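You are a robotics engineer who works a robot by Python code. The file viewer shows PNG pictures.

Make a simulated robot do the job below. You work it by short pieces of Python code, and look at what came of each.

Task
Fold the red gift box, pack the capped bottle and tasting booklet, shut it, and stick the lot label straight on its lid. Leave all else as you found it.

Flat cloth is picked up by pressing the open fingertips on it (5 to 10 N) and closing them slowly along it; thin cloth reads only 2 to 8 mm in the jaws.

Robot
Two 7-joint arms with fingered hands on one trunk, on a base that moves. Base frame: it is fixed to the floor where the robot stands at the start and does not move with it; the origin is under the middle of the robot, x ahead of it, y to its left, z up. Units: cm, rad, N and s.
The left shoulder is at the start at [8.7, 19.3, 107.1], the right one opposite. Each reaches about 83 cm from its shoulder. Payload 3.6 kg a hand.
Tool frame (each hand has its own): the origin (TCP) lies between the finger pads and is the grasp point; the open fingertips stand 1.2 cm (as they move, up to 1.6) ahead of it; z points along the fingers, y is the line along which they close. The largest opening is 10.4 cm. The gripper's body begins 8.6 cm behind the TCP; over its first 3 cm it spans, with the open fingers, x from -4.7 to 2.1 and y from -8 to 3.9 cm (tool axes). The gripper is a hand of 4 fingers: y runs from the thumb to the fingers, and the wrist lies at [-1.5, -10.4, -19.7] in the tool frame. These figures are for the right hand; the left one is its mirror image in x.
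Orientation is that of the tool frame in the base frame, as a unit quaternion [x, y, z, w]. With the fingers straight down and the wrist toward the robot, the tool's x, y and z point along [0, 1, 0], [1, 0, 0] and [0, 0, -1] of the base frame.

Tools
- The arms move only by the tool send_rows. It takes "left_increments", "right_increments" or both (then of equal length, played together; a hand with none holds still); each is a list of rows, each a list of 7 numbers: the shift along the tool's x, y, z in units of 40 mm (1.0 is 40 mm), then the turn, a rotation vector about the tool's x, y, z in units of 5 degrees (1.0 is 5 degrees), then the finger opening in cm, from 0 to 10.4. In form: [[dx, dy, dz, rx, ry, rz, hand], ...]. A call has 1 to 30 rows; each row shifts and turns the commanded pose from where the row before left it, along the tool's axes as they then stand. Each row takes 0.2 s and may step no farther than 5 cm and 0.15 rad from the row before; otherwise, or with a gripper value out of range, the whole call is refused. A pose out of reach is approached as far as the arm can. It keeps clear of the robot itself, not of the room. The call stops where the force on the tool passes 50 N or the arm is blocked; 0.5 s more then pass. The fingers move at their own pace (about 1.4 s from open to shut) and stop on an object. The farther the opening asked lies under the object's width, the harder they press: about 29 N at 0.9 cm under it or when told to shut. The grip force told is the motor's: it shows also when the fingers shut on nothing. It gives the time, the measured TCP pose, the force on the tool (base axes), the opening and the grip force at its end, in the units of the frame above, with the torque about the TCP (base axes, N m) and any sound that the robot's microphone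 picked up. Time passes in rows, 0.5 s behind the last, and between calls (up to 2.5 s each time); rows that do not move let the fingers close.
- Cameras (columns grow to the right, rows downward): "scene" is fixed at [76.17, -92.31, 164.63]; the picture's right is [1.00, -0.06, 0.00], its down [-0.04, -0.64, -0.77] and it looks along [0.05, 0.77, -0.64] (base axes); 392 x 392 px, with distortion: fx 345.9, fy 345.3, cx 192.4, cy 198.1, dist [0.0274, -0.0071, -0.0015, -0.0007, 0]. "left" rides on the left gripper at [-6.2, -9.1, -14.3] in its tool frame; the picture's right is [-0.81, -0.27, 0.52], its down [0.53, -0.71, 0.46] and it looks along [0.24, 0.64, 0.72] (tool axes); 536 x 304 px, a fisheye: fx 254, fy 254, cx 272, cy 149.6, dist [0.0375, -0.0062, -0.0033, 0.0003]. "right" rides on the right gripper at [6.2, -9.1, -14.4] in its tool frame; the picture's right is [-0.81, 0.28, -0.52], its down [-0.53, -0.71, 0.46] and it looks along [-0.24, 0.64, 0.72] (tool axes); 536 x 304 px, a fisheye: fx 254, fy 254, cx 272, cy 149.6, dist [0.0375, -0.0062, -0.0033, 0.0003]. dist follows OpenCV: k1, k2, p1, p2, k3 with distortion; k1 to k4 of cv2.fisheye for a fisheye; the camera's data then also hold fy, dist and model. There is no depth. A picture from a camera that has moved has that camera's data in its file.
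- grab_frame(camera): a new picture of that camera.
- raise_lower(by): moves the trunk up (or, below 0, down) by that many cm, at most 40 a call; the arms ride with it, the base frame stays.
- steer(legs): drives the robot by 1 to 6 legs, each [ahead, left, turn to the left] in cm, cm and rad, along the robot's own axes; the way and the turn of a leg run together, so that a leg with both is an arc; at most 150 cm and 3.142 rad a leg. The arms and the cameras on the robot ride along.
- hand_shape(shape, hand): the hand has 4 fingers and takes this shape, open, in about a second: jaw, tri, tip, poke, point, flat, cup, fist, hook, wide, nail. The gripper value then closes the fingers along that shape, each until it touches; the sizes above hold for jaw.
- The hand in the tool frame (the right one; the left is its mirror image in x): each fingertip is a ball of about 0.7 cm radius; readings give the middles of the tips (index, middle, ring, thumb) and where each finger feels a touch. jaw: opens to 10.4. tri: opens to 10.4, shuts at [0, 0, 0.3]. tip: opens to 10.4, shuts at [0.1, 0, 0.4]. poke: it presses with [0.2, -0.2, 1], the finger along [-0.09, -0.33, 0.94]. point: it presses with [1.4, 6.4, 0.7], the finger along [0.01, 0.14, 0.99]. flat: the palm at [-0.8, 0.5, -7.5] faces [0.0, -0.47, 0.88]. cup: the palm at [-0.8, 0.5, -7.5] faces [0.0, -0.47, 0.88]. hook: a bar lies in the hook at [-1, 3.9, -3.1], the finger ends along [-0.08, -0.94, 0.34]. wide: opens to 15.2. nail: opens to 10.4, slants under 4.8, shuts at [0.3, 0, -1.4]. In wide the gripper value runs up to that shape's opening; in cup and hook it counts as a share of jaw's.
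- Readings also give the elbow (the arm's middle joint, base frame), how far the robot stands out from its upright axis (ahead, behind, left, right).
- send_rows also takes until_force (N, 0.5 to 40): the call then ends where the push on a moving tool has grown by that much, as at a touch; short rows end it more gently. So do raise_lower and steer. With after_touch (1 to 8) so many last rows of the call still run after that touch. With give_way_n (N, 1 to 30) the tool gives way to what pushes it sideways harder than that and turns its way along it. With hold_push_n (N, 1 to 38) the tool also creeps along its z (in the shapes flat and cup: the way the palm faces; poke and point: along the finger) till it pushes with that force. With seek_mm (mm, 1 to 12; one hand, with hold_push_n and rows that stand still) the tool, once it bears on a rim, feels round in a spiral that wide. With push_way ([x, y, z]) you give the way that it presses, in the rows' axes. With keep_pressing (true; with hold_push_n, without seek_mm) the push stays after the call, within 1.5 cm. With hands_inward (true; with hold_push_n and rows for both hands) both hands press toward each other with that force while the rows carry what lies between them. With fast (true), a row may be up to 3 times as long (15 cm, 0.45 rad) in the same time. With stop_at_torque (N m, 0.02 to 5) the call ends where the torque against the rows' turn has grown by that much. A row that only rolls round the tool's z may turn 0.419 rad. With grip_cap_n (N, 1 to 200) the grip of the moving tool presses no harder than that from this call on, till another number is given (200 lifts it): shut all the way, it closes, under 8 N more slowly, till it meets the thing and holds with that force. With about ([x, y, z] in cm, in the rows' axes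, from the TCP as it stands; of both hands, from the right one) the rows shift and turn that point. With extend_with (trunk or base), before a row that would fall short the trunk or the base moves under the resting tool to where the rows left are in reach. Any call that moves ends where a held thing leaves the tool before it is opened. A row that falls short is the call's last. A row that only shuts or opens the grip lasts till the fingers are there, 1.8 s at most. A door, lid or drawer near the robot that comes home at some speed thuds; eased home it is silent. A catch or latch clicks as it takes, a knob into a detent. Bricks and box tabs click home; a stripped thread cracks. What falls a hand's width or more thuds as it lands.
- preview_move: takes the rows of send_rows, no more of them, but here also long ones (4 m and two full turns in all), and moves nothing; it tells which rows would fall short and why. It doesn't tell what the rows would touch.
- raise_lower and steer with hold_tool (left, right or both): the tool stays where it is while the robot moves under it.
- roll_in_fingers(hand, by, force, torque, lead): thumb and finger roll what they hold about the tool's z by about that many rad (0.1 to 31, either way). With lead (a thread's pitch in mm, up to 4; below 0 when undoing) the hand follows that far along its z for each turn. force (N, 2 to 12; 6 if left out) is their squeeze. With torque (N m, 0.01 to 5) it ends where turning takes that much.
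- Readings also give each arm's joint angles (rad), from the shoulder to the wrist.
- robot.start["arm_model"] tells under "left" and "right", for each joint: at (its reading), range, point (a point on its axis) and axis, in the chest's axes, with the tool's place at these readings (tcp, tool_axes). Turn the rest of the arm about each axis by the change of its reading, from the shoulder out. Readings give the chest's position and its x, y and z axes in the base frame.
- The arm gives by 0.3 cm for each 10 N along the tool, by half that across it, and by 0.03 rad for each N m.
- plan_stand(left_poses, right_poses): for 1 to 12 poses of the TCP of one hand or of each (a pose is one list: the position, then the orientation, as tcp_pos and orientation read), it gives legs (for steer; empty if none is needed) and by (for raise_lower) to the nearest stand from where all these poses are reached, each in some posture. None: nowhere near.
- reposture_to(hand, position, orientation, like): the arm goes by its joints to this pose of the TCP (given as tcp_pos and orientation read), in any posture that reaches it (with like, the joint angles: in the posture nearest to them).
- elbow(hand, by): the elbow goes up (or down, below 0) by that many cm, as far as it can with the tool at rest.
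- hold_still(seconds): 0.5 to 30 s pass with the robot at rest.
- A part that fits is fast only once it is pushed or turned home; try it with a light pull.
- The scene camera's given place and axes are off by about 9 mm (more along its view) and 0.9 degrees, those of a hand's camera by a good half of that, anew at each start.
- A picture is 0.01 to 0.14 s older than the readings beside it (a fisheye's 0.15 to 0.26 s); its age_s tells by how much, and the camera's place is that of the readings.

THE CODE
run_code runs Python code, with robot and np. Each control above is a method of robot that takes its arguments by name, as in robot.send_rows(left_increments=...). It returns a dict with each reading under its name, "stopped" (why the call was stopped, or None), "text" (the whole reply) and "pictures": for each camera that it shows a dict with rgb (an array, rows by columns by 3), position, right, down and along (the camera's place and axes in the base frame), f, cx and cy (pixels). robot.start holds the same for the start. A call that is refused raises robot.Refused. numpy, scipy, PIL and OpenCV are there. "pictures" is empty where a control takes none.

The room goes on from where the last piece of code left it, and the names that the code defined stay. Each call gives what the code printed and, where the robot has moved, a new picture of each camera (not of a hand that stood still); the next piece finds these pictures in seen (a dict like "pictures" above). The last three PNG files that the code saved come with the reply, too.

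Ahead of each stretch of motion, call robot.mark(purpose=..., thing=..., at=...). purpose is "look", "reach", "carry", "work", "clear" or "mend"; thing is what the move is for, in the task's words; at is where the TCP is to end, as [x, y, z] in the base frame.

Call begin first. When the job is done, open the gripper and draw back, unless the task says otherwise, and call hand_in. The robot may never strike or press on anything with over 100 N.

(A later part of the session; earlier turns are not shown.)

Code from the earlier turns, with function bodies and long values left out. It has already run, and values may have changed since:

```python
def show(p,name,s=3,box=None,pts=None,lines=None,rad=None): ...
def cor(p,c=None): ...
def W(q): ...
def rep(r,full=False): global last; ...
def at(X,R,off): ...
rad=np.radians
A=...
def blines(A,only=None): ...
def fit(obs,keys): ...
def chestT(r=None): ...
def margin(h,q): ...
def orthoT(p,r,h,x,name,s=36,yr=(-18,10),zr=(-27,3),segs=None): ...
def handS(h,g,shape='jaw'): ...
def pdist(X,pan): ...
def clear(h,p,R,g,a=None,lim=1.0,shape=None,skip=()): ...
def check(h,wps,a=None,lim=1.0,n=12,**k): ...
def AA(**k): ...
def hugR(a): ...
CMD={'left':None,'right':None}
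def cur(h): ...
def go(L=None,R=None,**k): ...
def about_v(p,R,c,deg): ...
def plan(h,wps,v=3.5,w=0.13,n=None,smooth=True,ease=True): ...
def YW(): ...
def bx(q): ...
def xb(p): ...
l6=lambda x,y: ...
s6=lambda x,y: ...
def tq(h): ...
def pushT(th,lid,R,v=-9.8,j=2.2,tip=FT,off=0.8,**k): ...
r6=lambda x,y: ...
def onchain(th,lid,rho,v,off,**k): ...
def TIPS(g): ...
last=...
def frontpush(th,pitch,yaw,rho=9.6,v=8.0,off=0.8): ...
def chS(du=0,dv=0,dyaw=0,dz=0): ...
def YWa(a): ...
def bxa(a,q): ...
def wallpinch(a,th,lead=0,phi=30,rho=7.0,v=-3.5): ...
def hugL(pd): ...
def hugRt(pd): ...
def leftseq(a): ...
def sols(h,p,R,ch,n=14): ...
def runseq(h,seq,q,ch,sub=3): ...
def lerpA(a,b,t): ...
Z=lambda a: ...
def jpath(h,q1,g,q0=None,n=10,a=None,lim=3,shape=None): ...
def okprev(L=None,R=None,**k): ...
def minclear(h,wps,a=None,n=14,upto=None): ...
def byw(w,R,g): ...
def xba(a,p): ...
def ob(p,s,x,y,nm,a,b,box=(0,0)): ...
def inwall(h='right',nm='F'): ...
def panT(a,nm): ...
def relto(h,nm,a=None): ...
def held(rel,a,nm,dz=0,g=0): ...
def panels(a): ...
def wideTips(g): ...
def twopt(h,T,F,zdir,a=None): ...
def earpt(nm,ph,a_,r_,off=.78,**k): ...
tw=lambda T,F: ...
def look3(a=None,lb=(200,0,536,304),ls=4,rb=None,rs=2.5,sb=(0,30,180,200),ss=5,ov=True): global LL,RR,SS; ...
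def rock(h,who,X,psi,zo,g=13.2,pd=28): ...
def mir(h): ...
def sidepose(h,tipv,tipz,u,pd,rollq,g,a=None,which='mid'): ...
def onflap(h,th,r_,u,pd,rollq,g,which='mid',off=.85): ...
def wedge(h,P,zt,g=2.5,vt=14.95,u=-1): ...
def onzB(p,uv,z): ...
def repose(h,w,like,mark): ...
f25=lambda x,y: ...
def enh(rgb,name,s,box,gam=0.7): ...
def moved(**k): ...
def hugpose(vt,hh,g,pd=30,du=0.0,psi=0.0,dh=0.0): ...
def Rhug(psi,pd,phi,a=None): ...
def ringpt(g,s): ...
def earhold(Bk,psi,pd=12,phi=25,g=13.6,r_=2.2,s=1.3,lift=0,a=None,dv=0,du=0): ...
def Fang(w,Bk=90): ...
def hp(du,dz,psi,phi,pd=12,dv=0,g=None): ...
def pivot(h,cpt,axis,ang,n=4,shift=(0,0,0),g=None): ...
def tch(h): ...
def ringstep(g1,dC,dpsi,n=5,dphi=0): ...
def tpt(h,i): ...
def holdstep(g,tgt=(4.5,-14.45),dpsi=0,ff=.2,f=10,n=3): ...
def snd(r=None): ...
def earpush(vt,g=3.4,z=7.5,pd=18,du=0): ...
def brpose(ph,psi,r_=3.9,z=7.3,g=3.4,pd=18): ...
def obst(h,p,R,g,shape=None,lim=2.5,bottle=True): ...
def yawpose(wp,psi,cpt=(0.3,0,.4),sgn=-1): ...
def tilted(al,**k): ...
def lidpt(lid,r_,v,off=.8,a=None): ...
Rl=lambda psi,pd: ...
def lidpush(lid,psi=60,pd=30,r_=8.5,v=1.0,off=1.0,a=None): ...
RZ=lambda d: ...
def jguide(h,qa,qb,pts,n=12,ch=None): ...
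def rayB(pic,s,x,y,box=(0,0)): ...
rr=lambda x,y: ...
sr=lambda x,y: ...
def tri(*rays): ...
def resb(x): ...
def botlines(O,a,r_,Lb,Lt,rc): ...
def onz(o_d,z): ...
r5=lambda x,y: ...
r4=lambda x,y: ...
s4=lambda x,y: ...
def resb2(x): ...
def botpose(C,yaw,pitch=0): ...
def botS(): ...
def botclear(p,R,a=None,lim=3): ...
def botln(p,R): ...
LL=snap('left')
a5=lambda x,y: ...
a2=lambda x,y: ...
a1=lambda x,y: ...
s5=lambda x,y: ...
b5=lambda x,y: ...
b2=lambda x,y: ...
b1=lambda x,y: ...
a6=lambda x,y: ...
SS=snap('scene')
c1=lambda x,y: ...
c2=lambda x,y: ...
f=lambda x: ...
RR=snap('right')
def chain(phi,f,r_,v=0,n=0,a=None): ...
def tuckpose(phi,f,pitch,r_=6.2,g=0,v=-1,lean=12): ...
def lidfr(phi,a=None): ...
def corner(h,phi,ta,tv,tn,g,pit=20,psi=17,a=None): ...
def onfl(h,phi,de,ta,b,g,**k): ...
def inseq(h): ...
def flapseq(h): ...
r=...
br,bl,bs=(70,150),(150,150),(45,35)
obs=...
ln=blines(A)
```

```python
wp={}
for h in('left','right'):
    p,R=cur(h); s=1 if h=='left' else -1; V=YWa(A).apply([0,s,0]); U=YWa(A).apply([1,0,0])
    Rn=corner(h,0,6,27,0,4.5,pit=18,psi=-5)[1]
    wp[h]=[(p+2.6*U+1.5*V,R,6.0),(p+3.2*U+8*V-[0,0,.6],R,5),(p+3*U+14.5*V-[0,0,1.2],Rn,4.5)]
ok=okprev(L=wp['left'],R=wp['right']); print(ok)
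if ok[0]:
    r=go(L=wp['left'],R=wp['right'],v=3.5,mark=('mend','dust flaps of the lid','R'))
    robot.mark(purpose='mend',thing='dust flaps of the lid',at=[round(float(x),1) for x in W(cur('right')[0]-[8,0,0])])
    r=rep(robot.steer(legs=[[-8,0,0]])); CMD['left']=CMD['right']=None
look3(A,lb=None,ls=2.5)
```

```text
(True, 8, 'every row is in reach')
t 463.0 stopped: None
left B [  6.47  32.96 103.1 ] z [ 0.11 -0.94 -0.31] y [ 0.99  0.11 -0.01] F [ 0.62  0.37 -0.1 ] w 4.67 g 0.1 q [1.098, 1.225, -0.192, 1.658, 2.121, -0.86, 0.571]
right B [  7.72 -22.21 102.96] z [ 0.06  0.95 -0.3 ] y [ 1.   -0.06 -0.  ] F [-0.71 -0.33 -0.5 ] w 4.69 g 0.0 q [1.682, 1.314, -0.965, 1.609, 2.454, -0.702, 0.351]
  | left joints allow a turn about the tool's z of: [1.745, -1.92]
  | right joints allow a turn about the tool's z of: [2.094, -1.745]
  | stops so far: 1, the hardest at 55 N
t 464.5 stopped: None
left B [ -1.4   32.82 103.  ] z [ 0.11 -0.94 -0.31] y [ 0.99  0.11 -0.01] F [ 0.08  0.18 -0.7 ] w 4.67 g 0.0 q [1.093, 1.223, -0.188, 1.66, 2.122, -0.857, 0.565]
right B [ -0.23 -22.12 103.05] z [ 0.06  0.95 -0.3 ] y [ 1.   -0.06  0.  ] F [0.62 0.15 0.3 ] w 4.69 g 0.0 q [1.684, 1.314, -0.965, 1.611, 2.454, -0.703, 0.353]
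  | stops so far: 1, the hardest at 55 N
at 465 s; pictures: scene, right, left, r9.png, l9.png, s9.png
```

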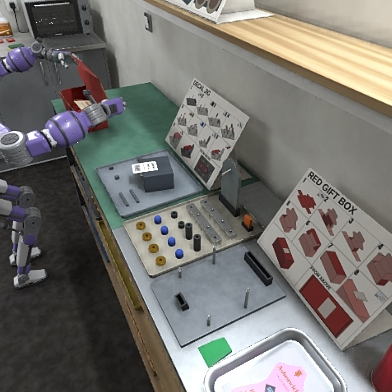

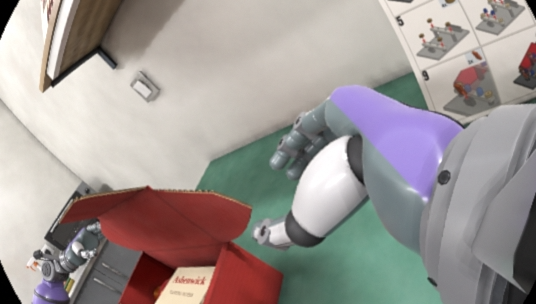

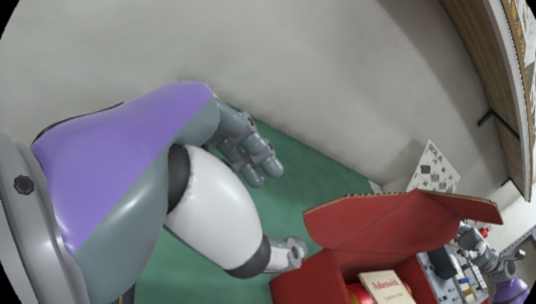

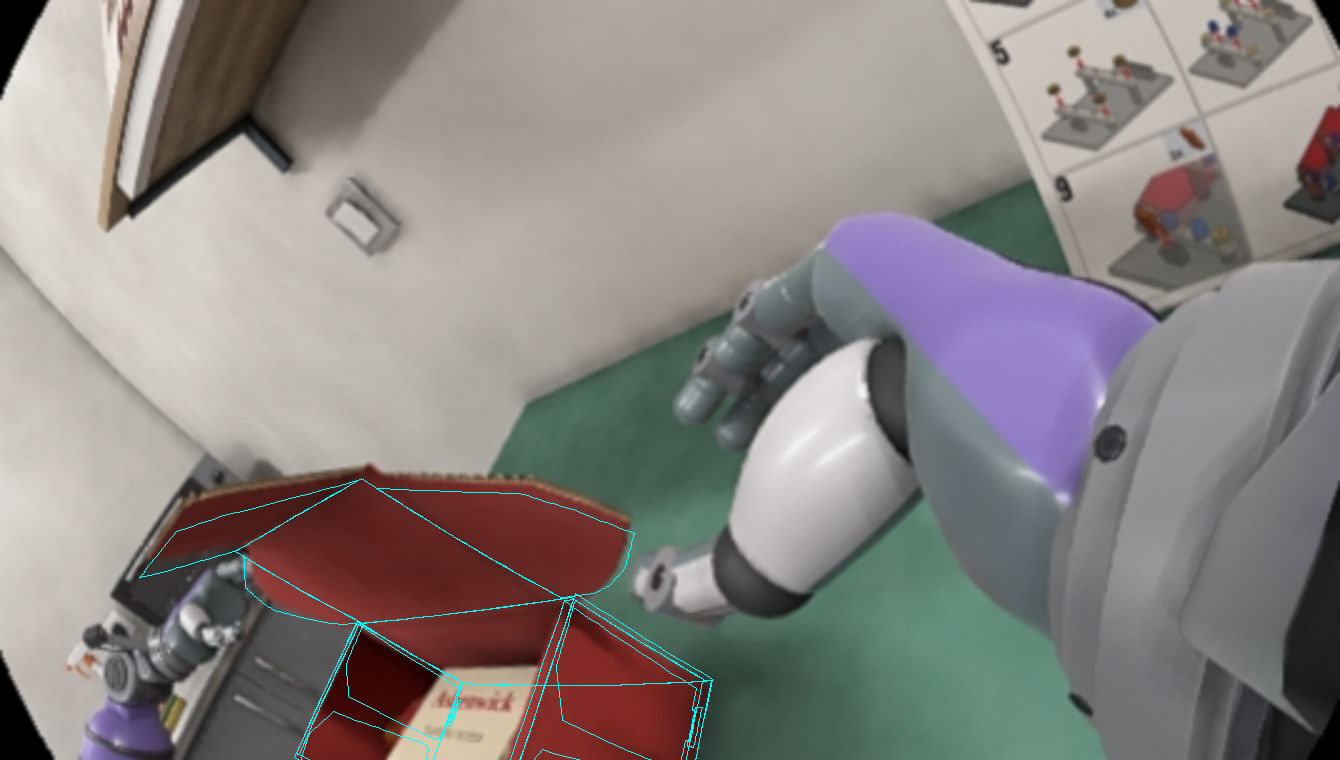

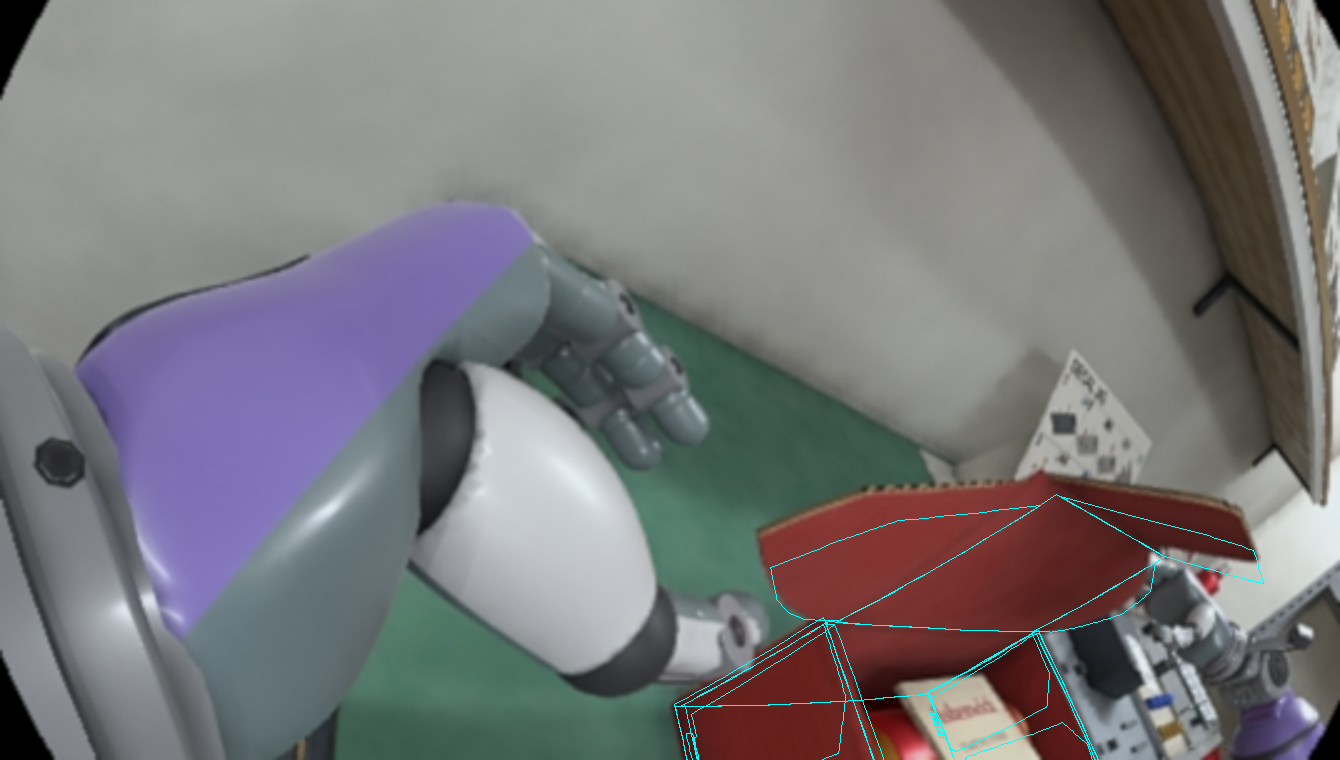

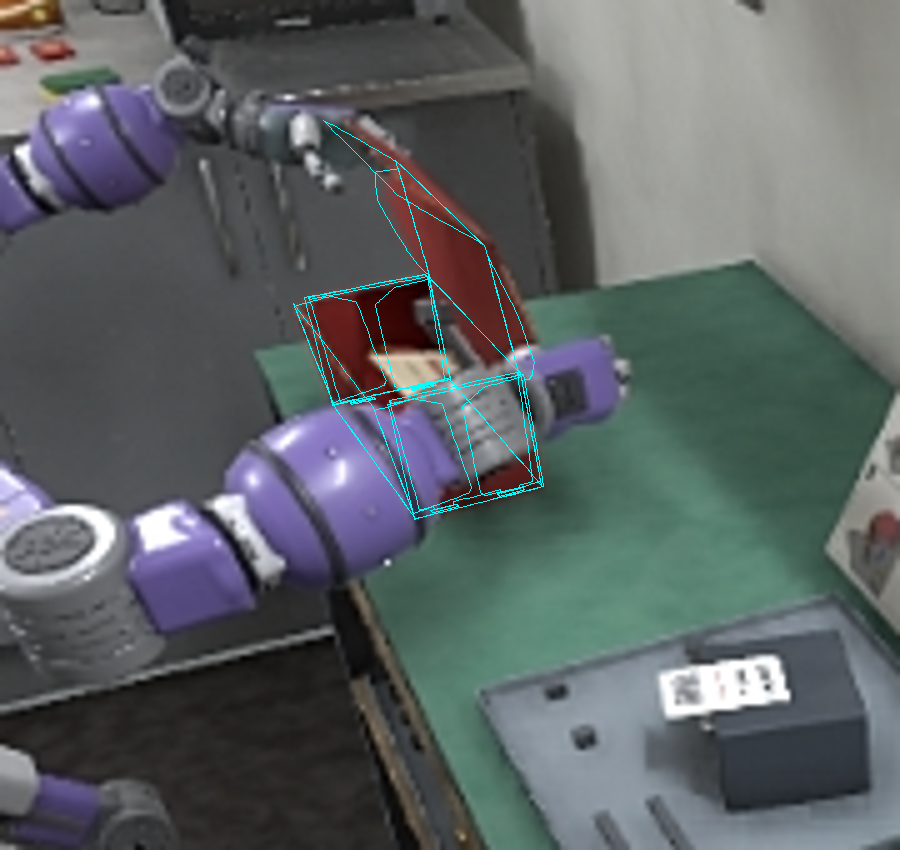

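```python
obs=[ob(RR,2.5,370,467,'lid',-13.18,11.9),ob(RR,2.5,632,518,'dR',5.15,10.25),ob(RR,2.5,530,478,'dR',8.7,7.9),ob(RR,2.5,578,596,'B',-13.8,11.35),ob(RR,2.5,712,681,'base',-14.3,6.3),ob(RR,2.5,358,622,'B',13.6,11.35),ob(RR,2.5,143,562,'tuck',12,7.9),
ob(LL,2.5,1042,473,'lid',13.18,11.9),ob(LL,2.5,757,532,'dL',5.15,10.25),ob(LL,2.5,865,488,'dL',8.7,7.9),ob(LL,2.5,822,619,'B',13.8,11.35),ob(LL,2.5,672,706,'base',14.3,6.3),ob(LL,2.5,1253,561,'tuck',-12,7.9),ob(LL,2.5,1038,632,'B',-13.6,11.35)]
fit(obs,['du','dv','yaw','Bk','lid','tuck','dL','dR'])
phi0=A['lid']-(90-A['Bk']); print(phi0)
def flpinch(h,phi,de,yaw,g=0,ta=6.2,b=7.6,pit=15,a=None):
    a=a or A; s=1 if h=='left' else -1; H,d,n=lidfr(phi,a); V=np.array([0,s,0.]); R=corner(h,phi,0,0,0,1,pit=pit,psi=-yaw,a=a)[1]
    X=H+ta*d+(13.18+b*np.cos(rad(de)))*V-b*np.sin(rad(de))*n; return (at(bxa(a,X),R,[0,0,.35]),R,g)
FS=[(0,14,22),(0,30,32),(0,47,40),(0,66,46)]
for h in('left','right'):
    d0=A['dL' if h=='left' else 'dR']
    seq=[flpinch(h,phi0,d0,8,4,b=11.5),flpinch(h,phi0,d0,12,3)]+[flpinch(h,phi0+dp,de,yw_) for dp,de,yw_ in FS]
    print(runseq(h,[cur(h)]+[w[:2] for w in seq],np.array(last[h+'_joint angles']),chestT(),sub=2))
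    print([clear(h,*w,AA(dL=de,dR=de),lim=1.5,skip=('dL','dR')) for w,de in zip(seq,[0,0]+[x[1] for x in FS])])
    globals()['sq'+h[0]]=seq
print(okprev(L=sql,R=sqr))
```

```text
{'du': -6.02, 'dv': 5.29, 'yaw': 1.44, 'Bk': 89.04, 'lid': 1.7, 'tuck': 46.07, 'dL': 0.96, 'dR': 4.04} res [-0.3 -1.8  0.5  0.4 -3.1 -1.2 -3.6  0.  -0.7  0.1  0.9  0.   0.8 -1.1  0.8  0.5 -0.2  0.3  6.1 -1.2  1.  -0.2 -0.4 -0.   2.   1.2 -2.  -0.6]
0.7416345035629157
(['0.0/0.86', '0.0/0.77', '0.0/0.61', '0.0/0.39', '0.0/0.17', '0.0/0.01', '5.1/0.00'], array([ 0.85,  0.52,  0.02,  2.51,  0.3 , -1.43,  1.83]))
[{}, {}, {}, {}, {}, {}]
(['0.0/0.57', '0.0/0.75', '0.0/0.64', '0.0/0.43', '0.0/0.21', '0.0/0.05', '2.9/0.00'], array([ 0.93,  0.51, -0.09,  2.51,  0.29, -1.41,  1.84]))
[{}, {}, {}, {}, {}, {}]
(False, 9, 'left hand would fall short: row 8, 9 (row 8: joint 4 at its end (1 is at the shoulder); short by 1.1 cm and 0.052 rad; the last pose is in reach with the trunk moved by 10.0 cm; with extend_with the robot looks for a place from which the rows are in reach)')
at 465 s; pictures: scene
```

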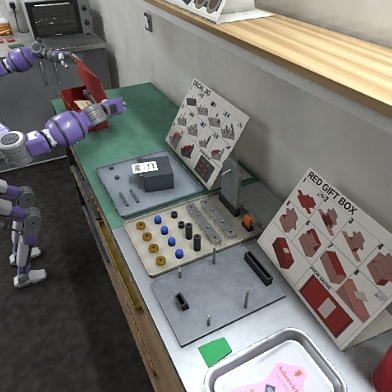

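```python
for pit in(25,35):
  for ye in(32,38):
    FS=[(0,14,18),(-1,30,25),(-2,47,(25+ye)/2),(-4,65,ye)]
    for h in('left','right'):
        d0=A['dL' if h=='left' else 'dR']; k=dict(pit=pit,ta=6.5,b=7.4)
        seq=[flpinch(h,phi0,d0,8,4,pit=pit,b=11.5,ta=7.5),flpinch(h,phi0,d0,10,3,**k)]+[flpinch(h,phi0+dp,de,yw_,**k) for dp,de,yw_ in FS]
        o,q=runseq(h,[cur(h)]+[w[:2] for w in seq],np.array(last[h+'_joint angles']),chestT(),sub=2); print(pit,ye,h,o[2:],q.round(1))
        globals()['sq'+h[0]]=seq
    print(okprev(L=sql,R=sqr))
```

```text
25 32 left ['0.0/0.63', '0.0/0.44', '0.0/0.27', '0.0/0.16', '0.0/0.08'] [ 1.1  1.  -0.1  2.4  0.9 -1.2  1.9]
25 32 right ['0.0/0.66', '0.0/0.49', '0.0/0.32', '0.0/0.20', '0.0/0.12'] [ 1.3  1.  -0.3  2.4  0.9 -1.2  2. ]
(True, 8, 'every row is in reach')
25 38 left ['0.0/0.63', '0.0/0.44', '0.0/0.27', '0.0/0.13', '0.0/0.02'] [ 1.2  1.  -0.2  2.5  0.7 -1.4  2. ]
25 38 right ['0.0/0.66', '0.0/0.49', '0.0/0.32', '0.0/0.17', '0.0/0.07'] [ 1.3  1.  -0.3  2.4  0.7 -1.4  2. ]
(True, 9, 'every row is in reach')
35 32 left ['0.0/0.63', '0.0/0.45', '0.0/0.29', '0.0/0.19', '0.0/0.12'] [ 1.5  1.2 -0.5  2.4  1.  -1.3  2. ]
35 32 right ['0.0/0.66', '0.0/0.49', '0.0/0.34', '0.0/0.24', '0.0/0.17'] [ 1.6  1.1 -0.7  2.3  1.  -1.3  2. ]
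(True, 10, 'every row is in reach')
35 38 left ['0.0/0.63', '0.0/0.45', '0.0/0.29', '0.0/0.16', '0.0/0.08'] [ 1.5  1.1 -0.5  2.4  0.9 -1.4  2.1]
35 38 right ['0.0/0.66', '0.0/0.49', '0.0/0.34', '0.0/0.21', '0.0/0.13'] [ 1.7  1.1 -0.7  2.4  0.9 -1.4  2.1]
(True, 10, 'every row is in reach')
at 465 s; pictures: scene
```

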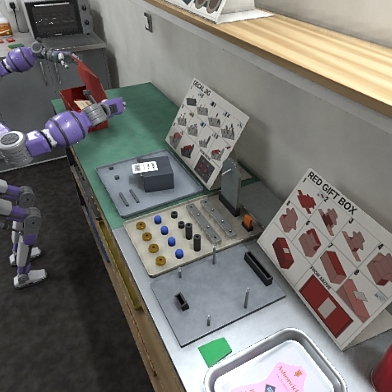

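```python
KP=dict(pit=28,ta=6.4,b=7.6)
sq={h:[flpinch(h,phi0,A['d'+h[0].upper()],8,4,pit=25,b=11.3,ta=7.3),flpinch(h,phi0,A['d'+h[0].upper()],9,3,**KP),(*flpinch(h,phi0,A['d'+h[0].upper()]+1,10,0,**KP),3)] for h in('left','right')}
r=go(L=sq['left'],R=sq['right'],v=2.5,tail=2,mark=('reach','dust flaps of the lid','R'),grip_cap_n=14)
tch('left');tch('right')
look3(A,lb=None,ls=2.5)
```

```text
t 467.1 stopped: None
left B [ -0.61  26.57 103.09] z [ 0.18 -0.87 -0.47] y [0.98 0.19 0.01] F [ 0.62 -1.51 -0.7 ] w 0.23 g 14.2 q [1.326, 1.229, -0.429, 1.888, 1.66, -0.782, 1.011]
right B [ -0.01 -15.53 103.2 ] z [ 0.13  0.87 -0.47] y [ 0.99 -0.14  0.02] F [1.05 0.83 0.  ] w 0.02 g 13.5 q [1.89, 1.276, -1.124, 1.854, 1.827, -0.592, 0.951]
  | left_mean force: [0.0, 0.53, -0.08]
  | left_touch: [[-0.66, 0.09, 0.29], [1.09, 0.03, 0.31], -, [0.01, -0.19, 0.24]]
  | right_mean force: [0.7, 0.18, -0.05]
  | right_touch: [[0.74, -0.05, 0.35], [-0.97, -0.03, 0.26], [-2.62, -0.07, 0.06], [0.05, -0.3, 0.31]]
  | left joints allow a turn about the tool's z of: [2.269, -2.443]
  | right joints allow a turn about the tool's z of: [2.443, -2.269]
  | stops so far: 1, the hardest at 55 N
left touch [ 6.12 20.6  18.37]
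left touch [ 5.95 21.39 16.81]
left touch [ 5.79 20.91 17.8 ]
[[6.56, 20.7, 18.34], [6.58, 21.43, 16.75], [6.44, 22.56, 15.46], [5.13, 20.79, 17.86]]
right touch [  5.54 -20.31  18.52]
right touch [  5.44 -21.18  17.05]
right touch [  5.26 -22.11  15.68]
right touch [  5.25 -20.62  17.92]
[[5.93, -20.4, 18.41], [5.95, -21.27, 16.98], [5.74, -22.29, 15.61], [4.79, -20.54, 17.86]]
at 467 s; pictures: scene, right, left, r9.png, l9.png, s9.png
```

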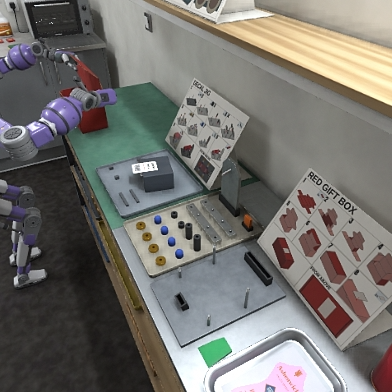

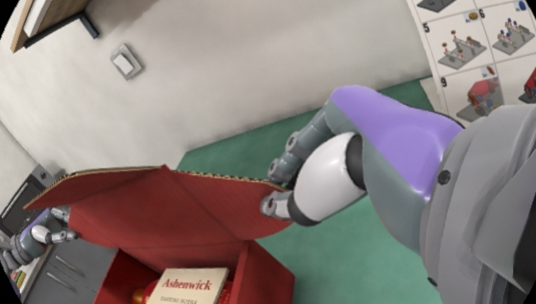

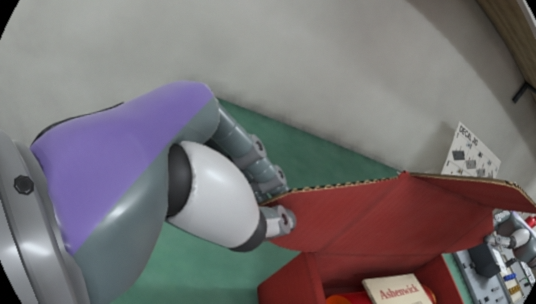

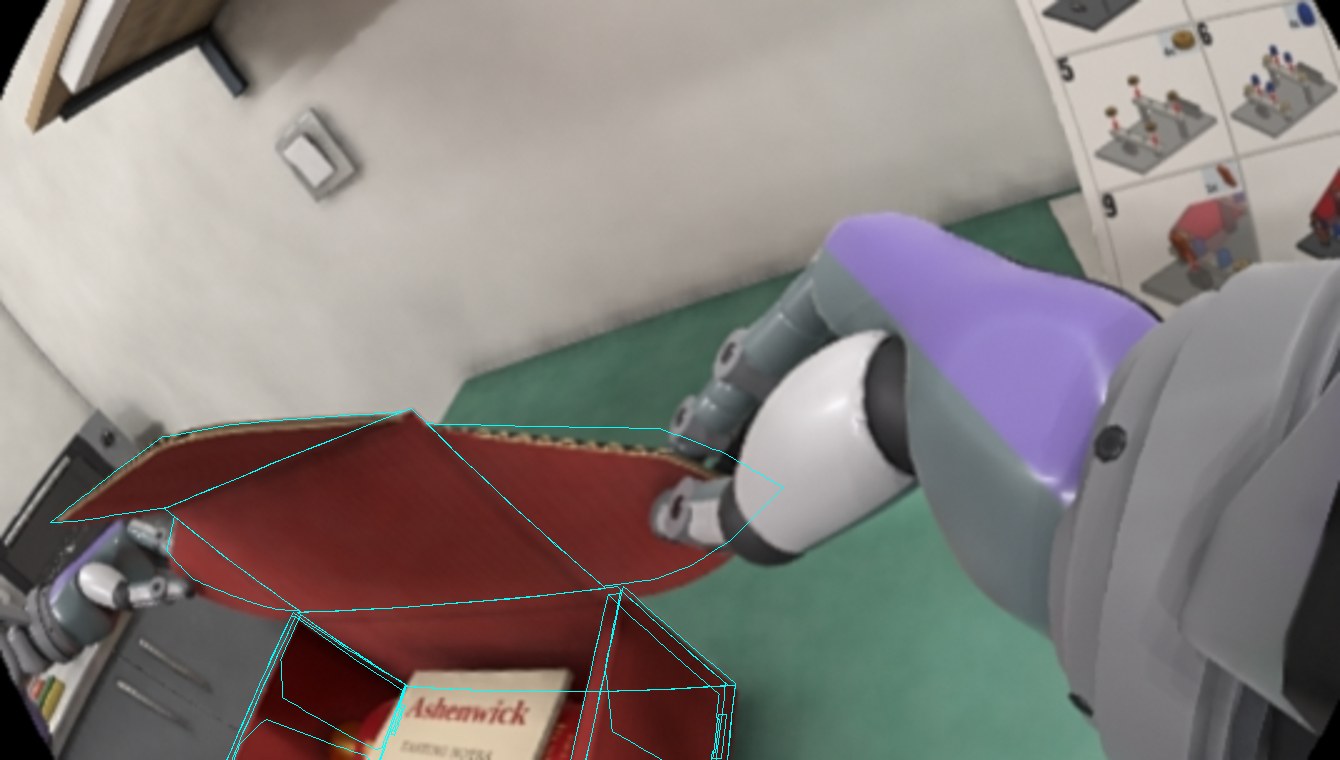

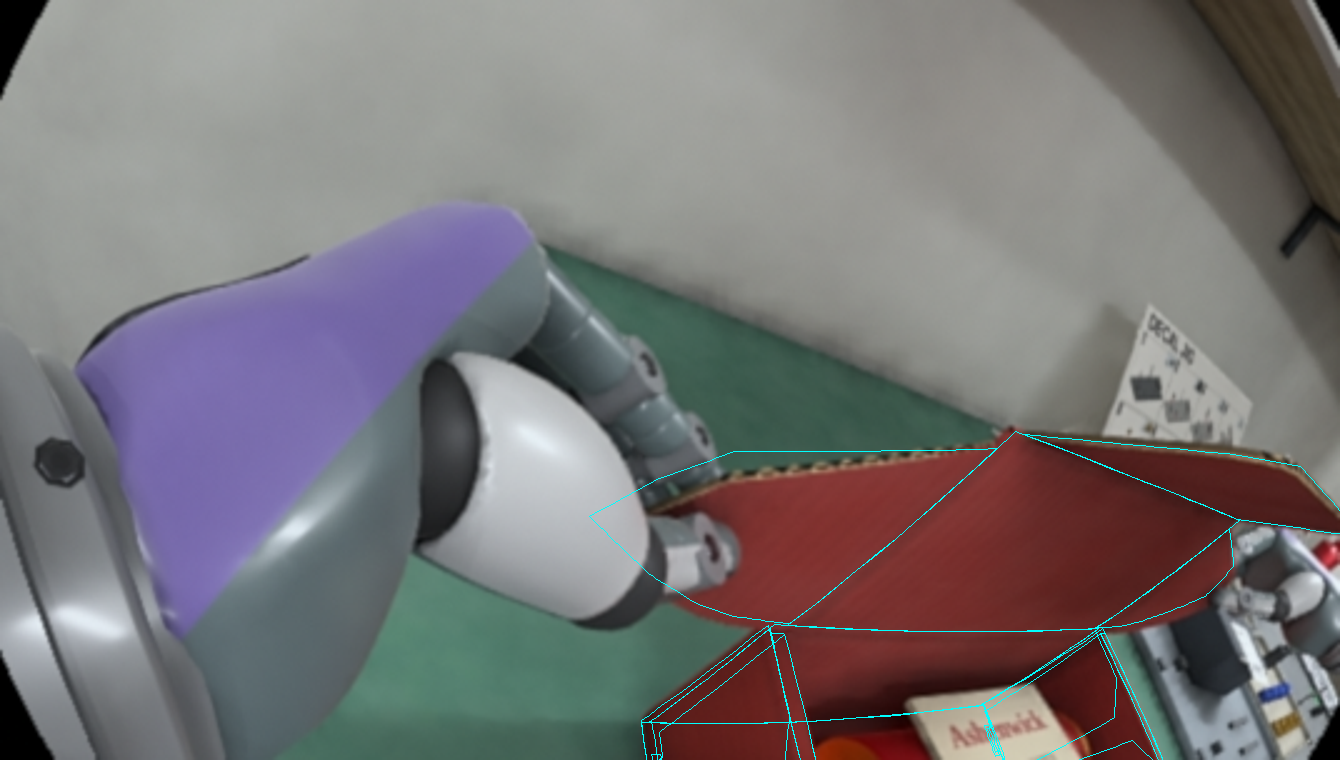

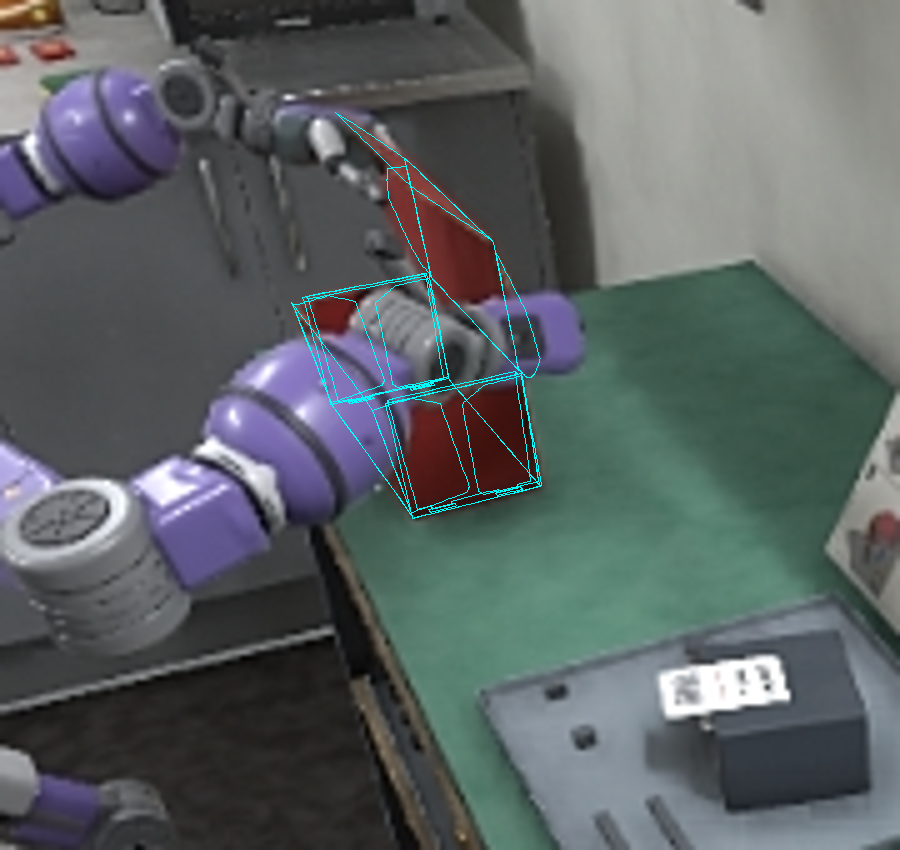

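```python
look3(A,lb=None,ls=2.5,ov=False)
for h in('left','right'): tch(h)
```

```text
left touch [ 6.12 20.6  18.37]
left touch [ 5.95 21.39 16.81]
left touch [ 5.79 20.91 17.8 ]
[[6.56, 20.7, 18.34], [6.58, 21.43, 16.75], [6.44, 22.56, 15.46], [5.13, 20.79, 17.86]]
right touch [  5.54 -20.31  18.52]
right touch [  5.44 -21.18  17.05]
right touch [  5.26 -22.11  15.68]
right touch [  5.25 -20.62  17.92]
[[5.93, -20.4, 18.41], [5.95, -21.27, 16.98], [5.74, -22.29, 15.61], [4.79, -20.54, 17.86]]
at 467 s; pictures: r9.png, l9.png, s9.png
```

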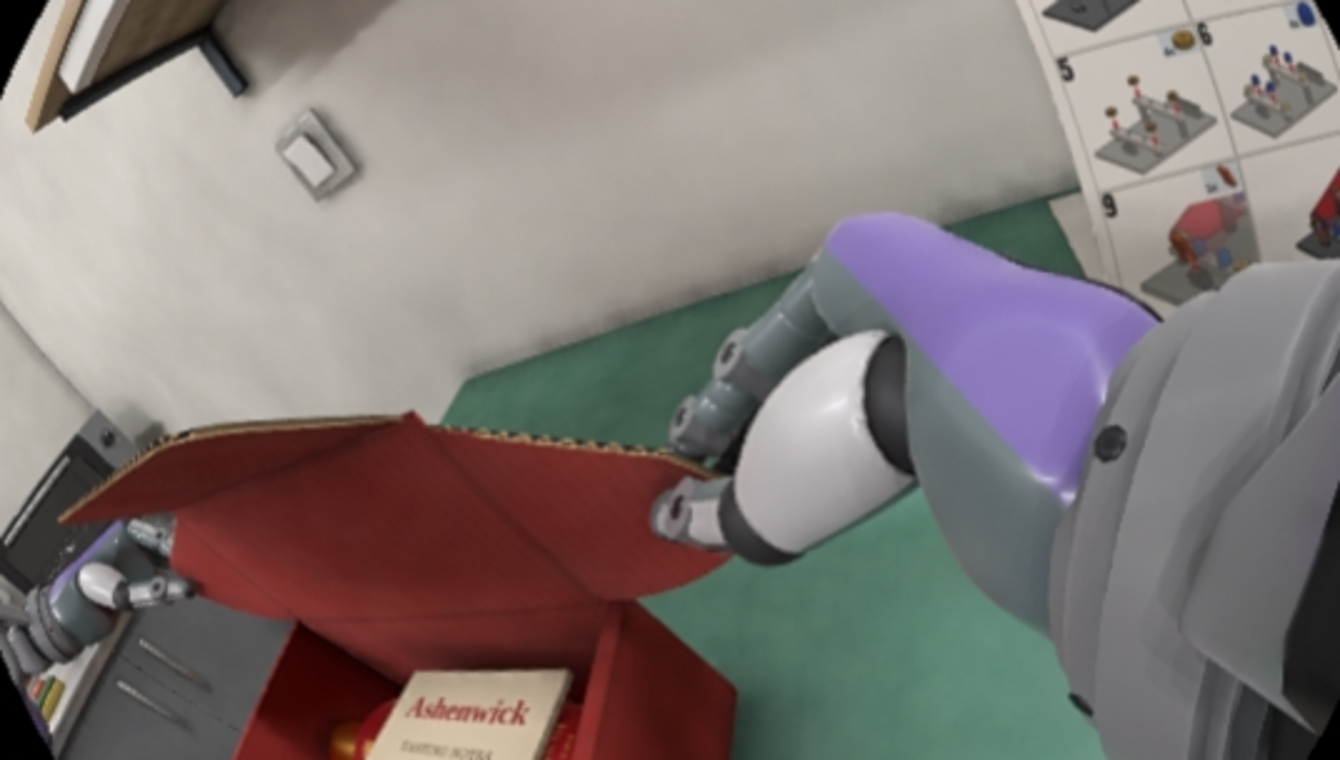

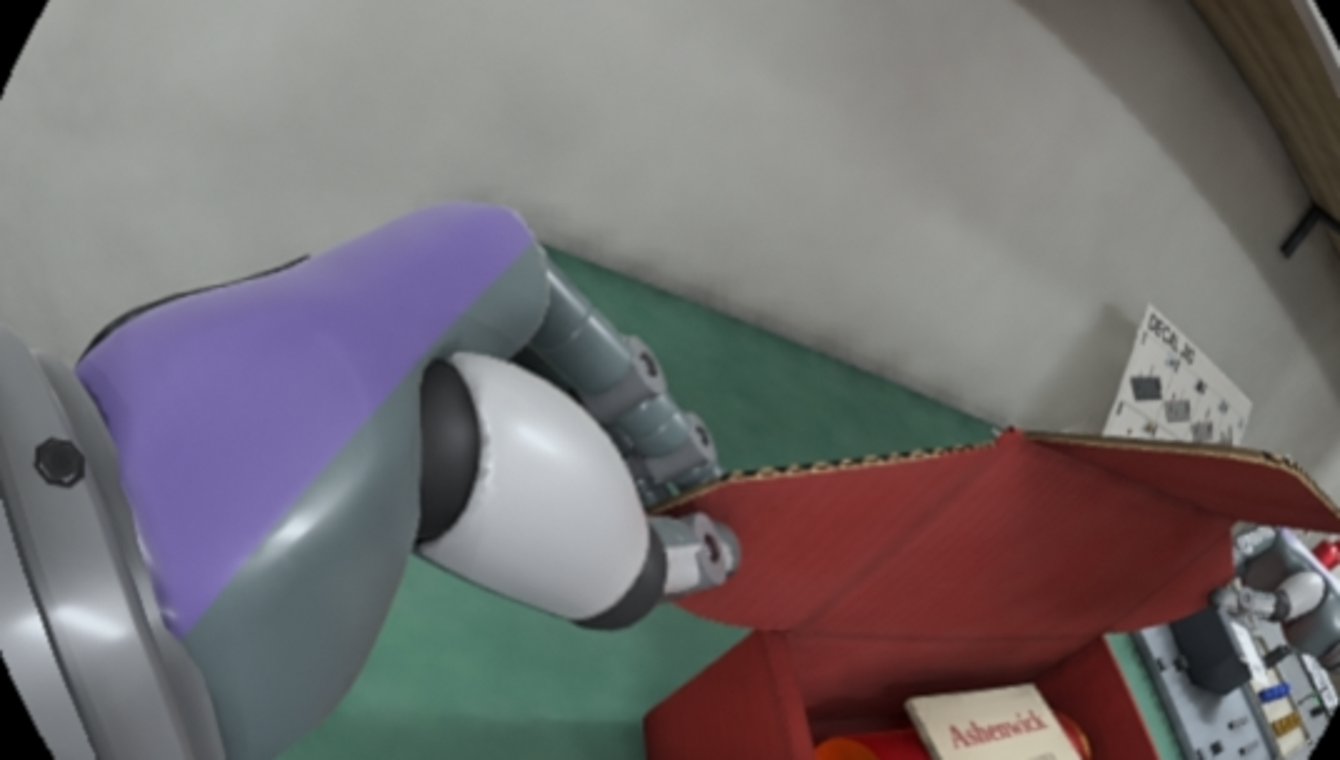

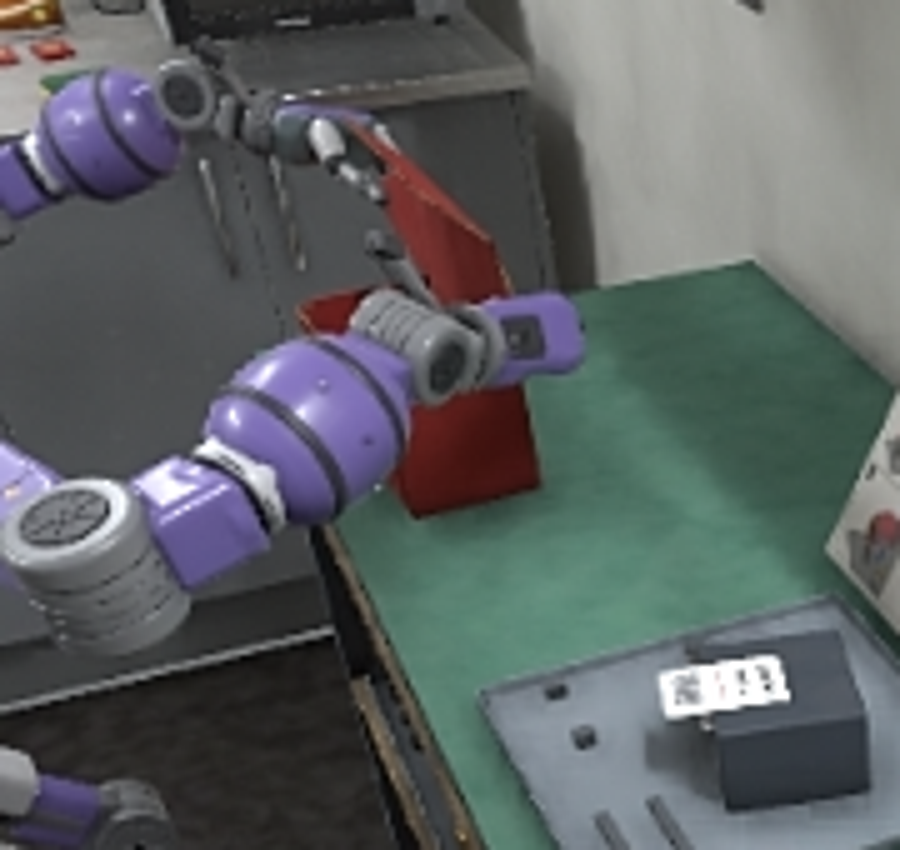

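```python
seq=[(0,14,18),(-1,30,25)]
L=[flpinch('left',phi0+dp,de,y,**KP) for dp,de,y in seq]; R_=[flpinch('right',phi0+dp,de,y,**KP) for dp,de,y in seq]
ok=okprev(L=L,R=R_,v=1.0,w=.06); print(ok)
if ok[0]:
    go(L=L,R=R_,v=1.0,w=.06,mark=('work','dust flaps of the red gift box'))
    for h in('left','right'): tch(h)
    look3(A,lb=None,ls=2.5,ov=False)
```

```text
(True, 6, 'every row is in reach')
t 468.9 stopped: None
left B [ -4.24  25.5  103.12] z [ 0.4  -0.79 -0.47] y [ 0.89  0.45 -0.  ] F [ 0.79  2.39 -0.3 ] w 0.12 g 13.9 q [1.201, 1.426, -0.4, 2.253, 1.075, -0.723, 1.829]
right B [ -3.02 -14.85 102.98] z [ 0.36  0.81 -0.47] y [ 0.91 -0.41 -0.01] F [ 1.42 -1.22  1.6 ] w 0.02 g 14.0 q [1.906, 1.388, -1.145, 2.197, 1.077, -0.654, 1.861]
  | left_touch: [[-0.56, 0.16, 0.48], [1.09, 0.09, 0.48], [2.43, 0.05, -0.02], [0.05, -0.2, 0.22]]
  | right_touch: [[0.59, 0.01, 0.32], [-1.0, -0.09, 0.41], [-2.53, -0.12, 0.14], [-0.04, -0.42, 0.17]]
  | left joints allow a turn about the tool's z of: [0.524, -1.92]
  | right joints allow a turn about the tool's z of: [2.094, -0.524]
  | stops so far: 1, the hardest at 55 N
left touch [ 2.73 19.62 18.22]
left touch [ 2.33 20.28 16.76]
left touch [ 1.83 21.22 15.81]
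left touch [ 2.18 19.92 17.8 ]
[[3.06, 19.85, 18.27], [2.67, 20.58, 16.86], [2.34, 21.56, 15.57], [1.61, 19.6, 17.91]]
right touch [  2.75 -19.71  18.18]
right touch [  2.36 -20.26  16.74]
right touch [  1.91 -21.11  15.51]
right touch [  2.17 -19.9   17.7 ]
[[3.08, -19.78, 18.18], [2.79, -20.38, 16.87], [2.29, -21.5, 15.43], [1.82, -19.51, 17.65]]
at 469 s; pictures: scene, right, left, r9.png, l9.png, s9.png
```

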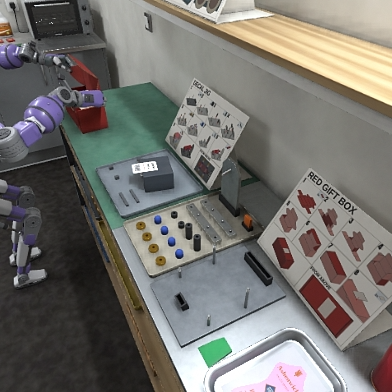

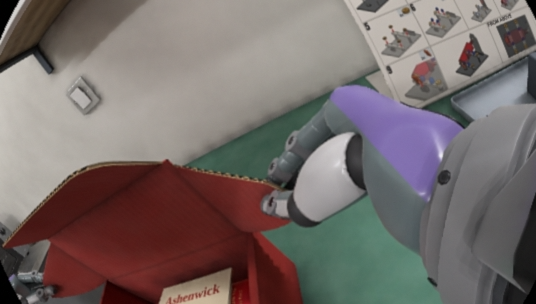

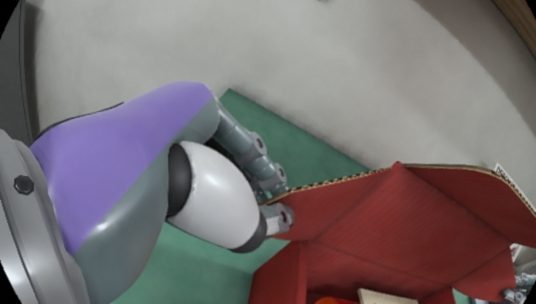

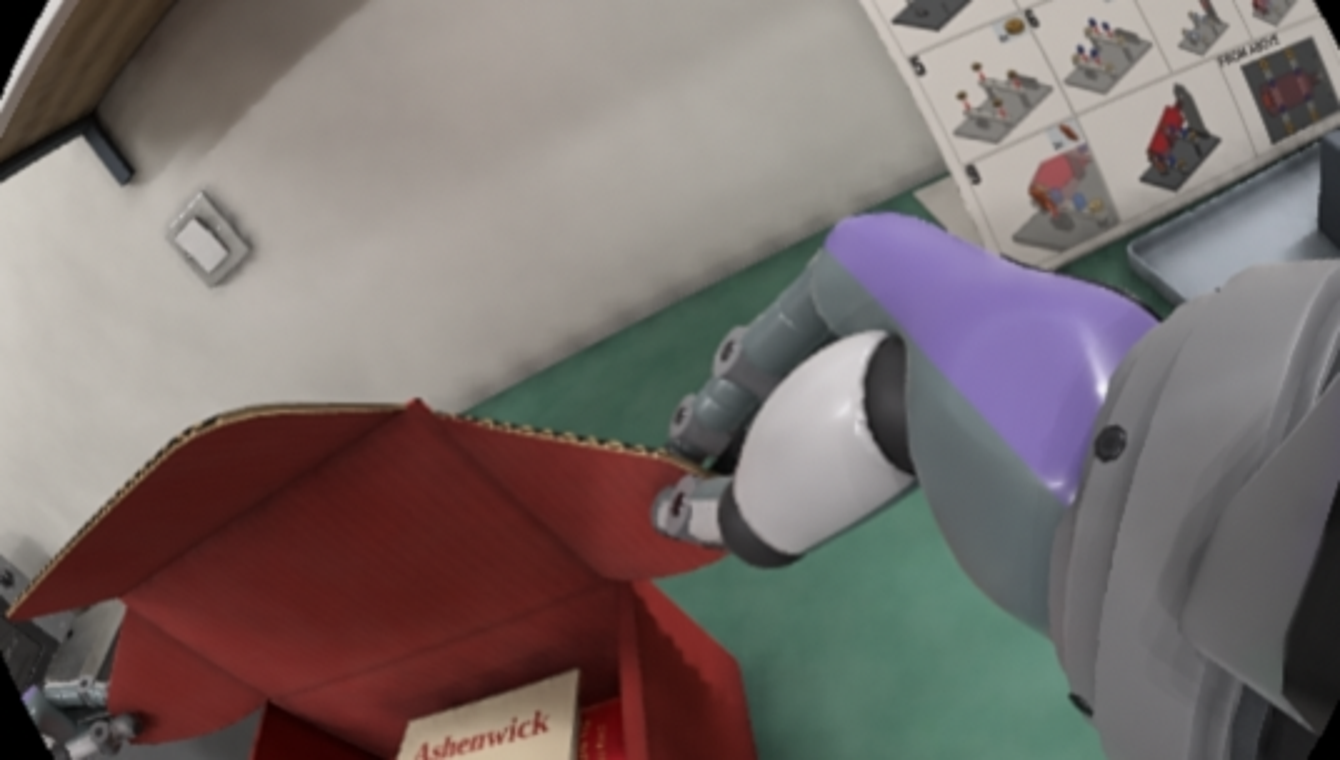

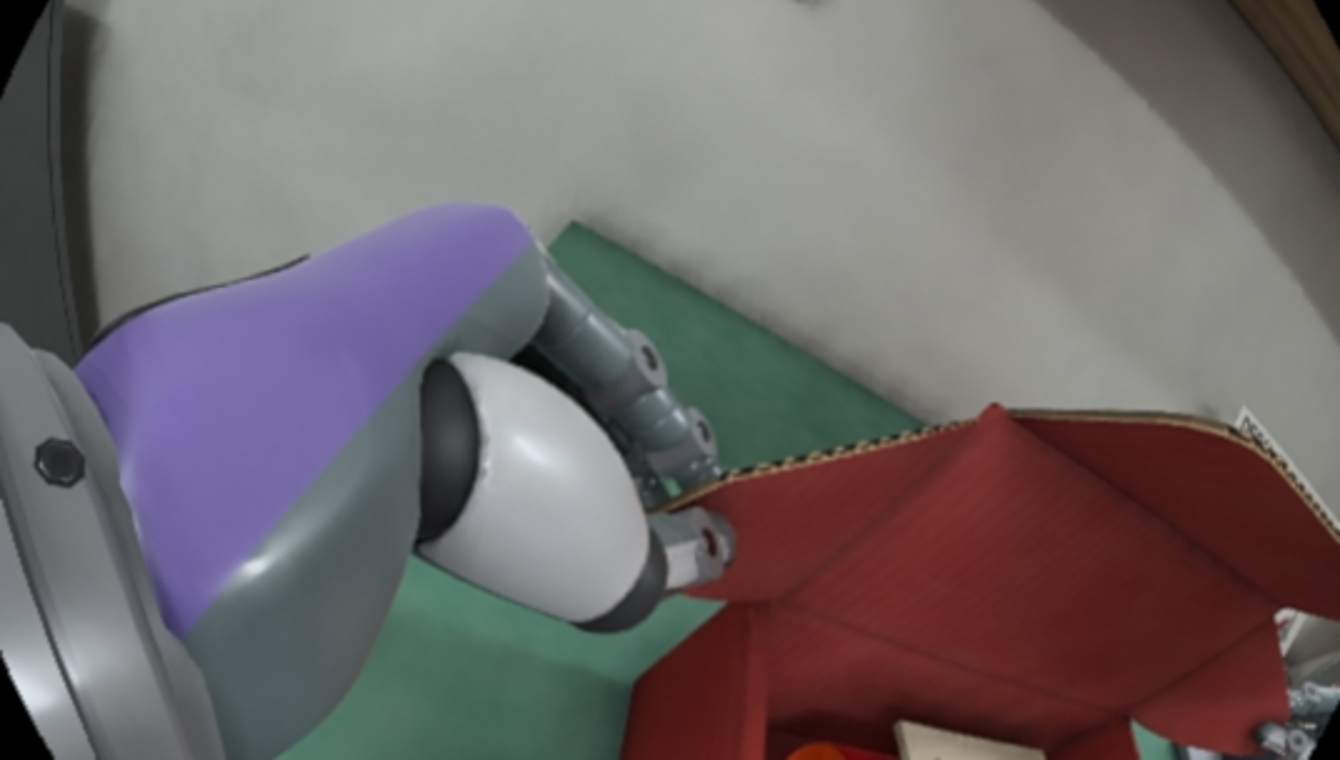

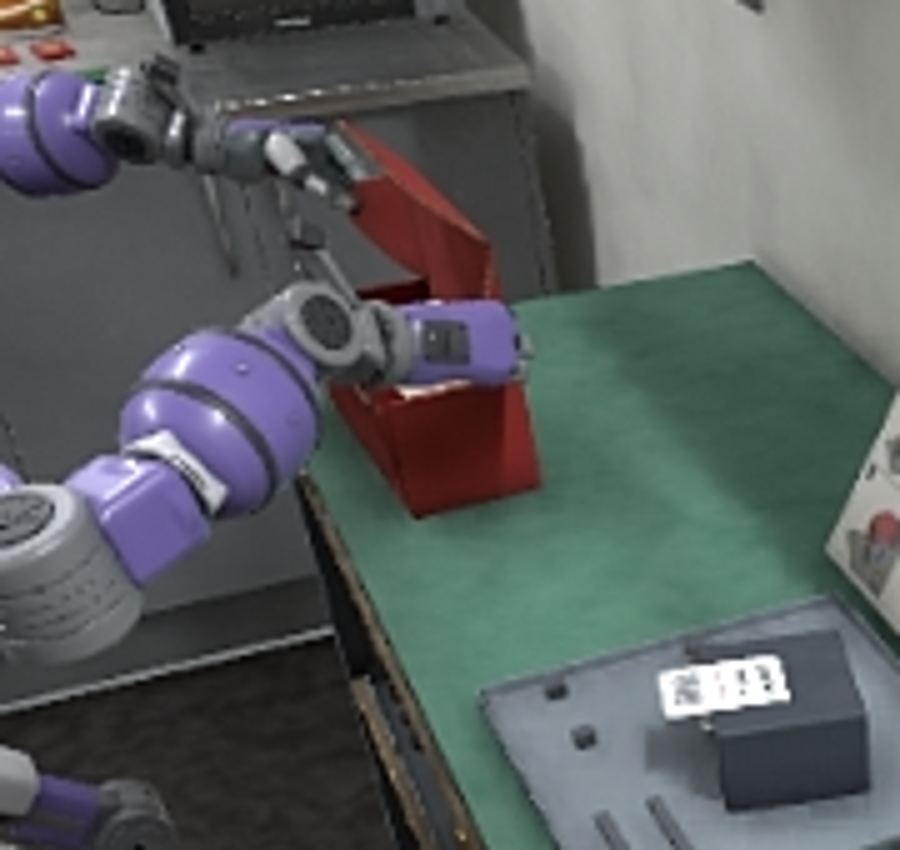

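```python
seq=[(-2,47,29),(-4,65,33)]
L=[flpinch('left',phi0+dp,de,y,**KP) for dp,de,y in seq]; R_=[flpinch('right',phi0+dp,de,y,**KP) for dp,de,y in seq]
ok=okprev(L=L,R=R_,v=1.0,w=.06); print(ok)
if ok[0]:
    go(L=L,R=R_,v=1.0,w=.06,mark=('work','dust flaps of the red gift box'))
    for h in('left','right'): tch(h)
    look3(A,lb=None,ls=2.5,ov=False)
```

```text
(True, 6, 'every row is in reach')
t 470.6 stopped: None
left B [ -6.63  22.14 103.43] z [ 0.48 -0.72 -0.5 ] y [ 0.82  0.57 -0.05] F [1.1  5.89 0.8 ] w 0.05 g 14.5 q [1.335, 1.274, -0.431, 2.44, 0.88, -1.134, 2.11]
right B [ -5.94 -11.57 103.61] z [ 0.44  0.75 -0.5 ] y [ 0.84 -0.53 -0.04] F [-0.87 -6.11  2.3 ] w 0.02 g 13.7 q [1.965, 1.319, -1.143, 2.396, 0.853, -0.976, 2.236]
  | left_touch: [[-0.62, 0.32, 0.58], [0.82, 0.11, 1.02], -, [0.01, -0.76, -0.61]]
  | right_touch: [[0.67, 0.21, 0.57], [-0.76, 0.01, 0.96], -, [-0.04, -0.8, -0.39]]
  | left joints allow a turn about the tool's z of: [6.283, -1.222]
  | right joints allow a turn about the tool's z of: [1.396, -6.283]
  | stops so far: 1, the hardest at 55 N
left touch [ 0.53 16.36 18.49]
left touch [ 0.12 16.49 17.04]
left touch [-1.1  16.91 18.59]
[[0.67, 16.65, 18.52], [-0.05, 17.3, 17.21], [-0.66, 18.27, 16.06], [-0.74, 16.02, 18.31]]
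right touch [  0.3  -16.28  18.73]
right touch [ -0.12 -16.45  17.3 ]
right touch [ -1.19 -16.72  18.64]
[[0.47, -16.6, 18.81], [-0.3, -17.25, 17.33], [-1.03, -17.96, 16.12], [-1.02, -16.02, 18.43]]
at 471 s; pictures: scene, right, left, r9.png, l9.png, s9.png
```

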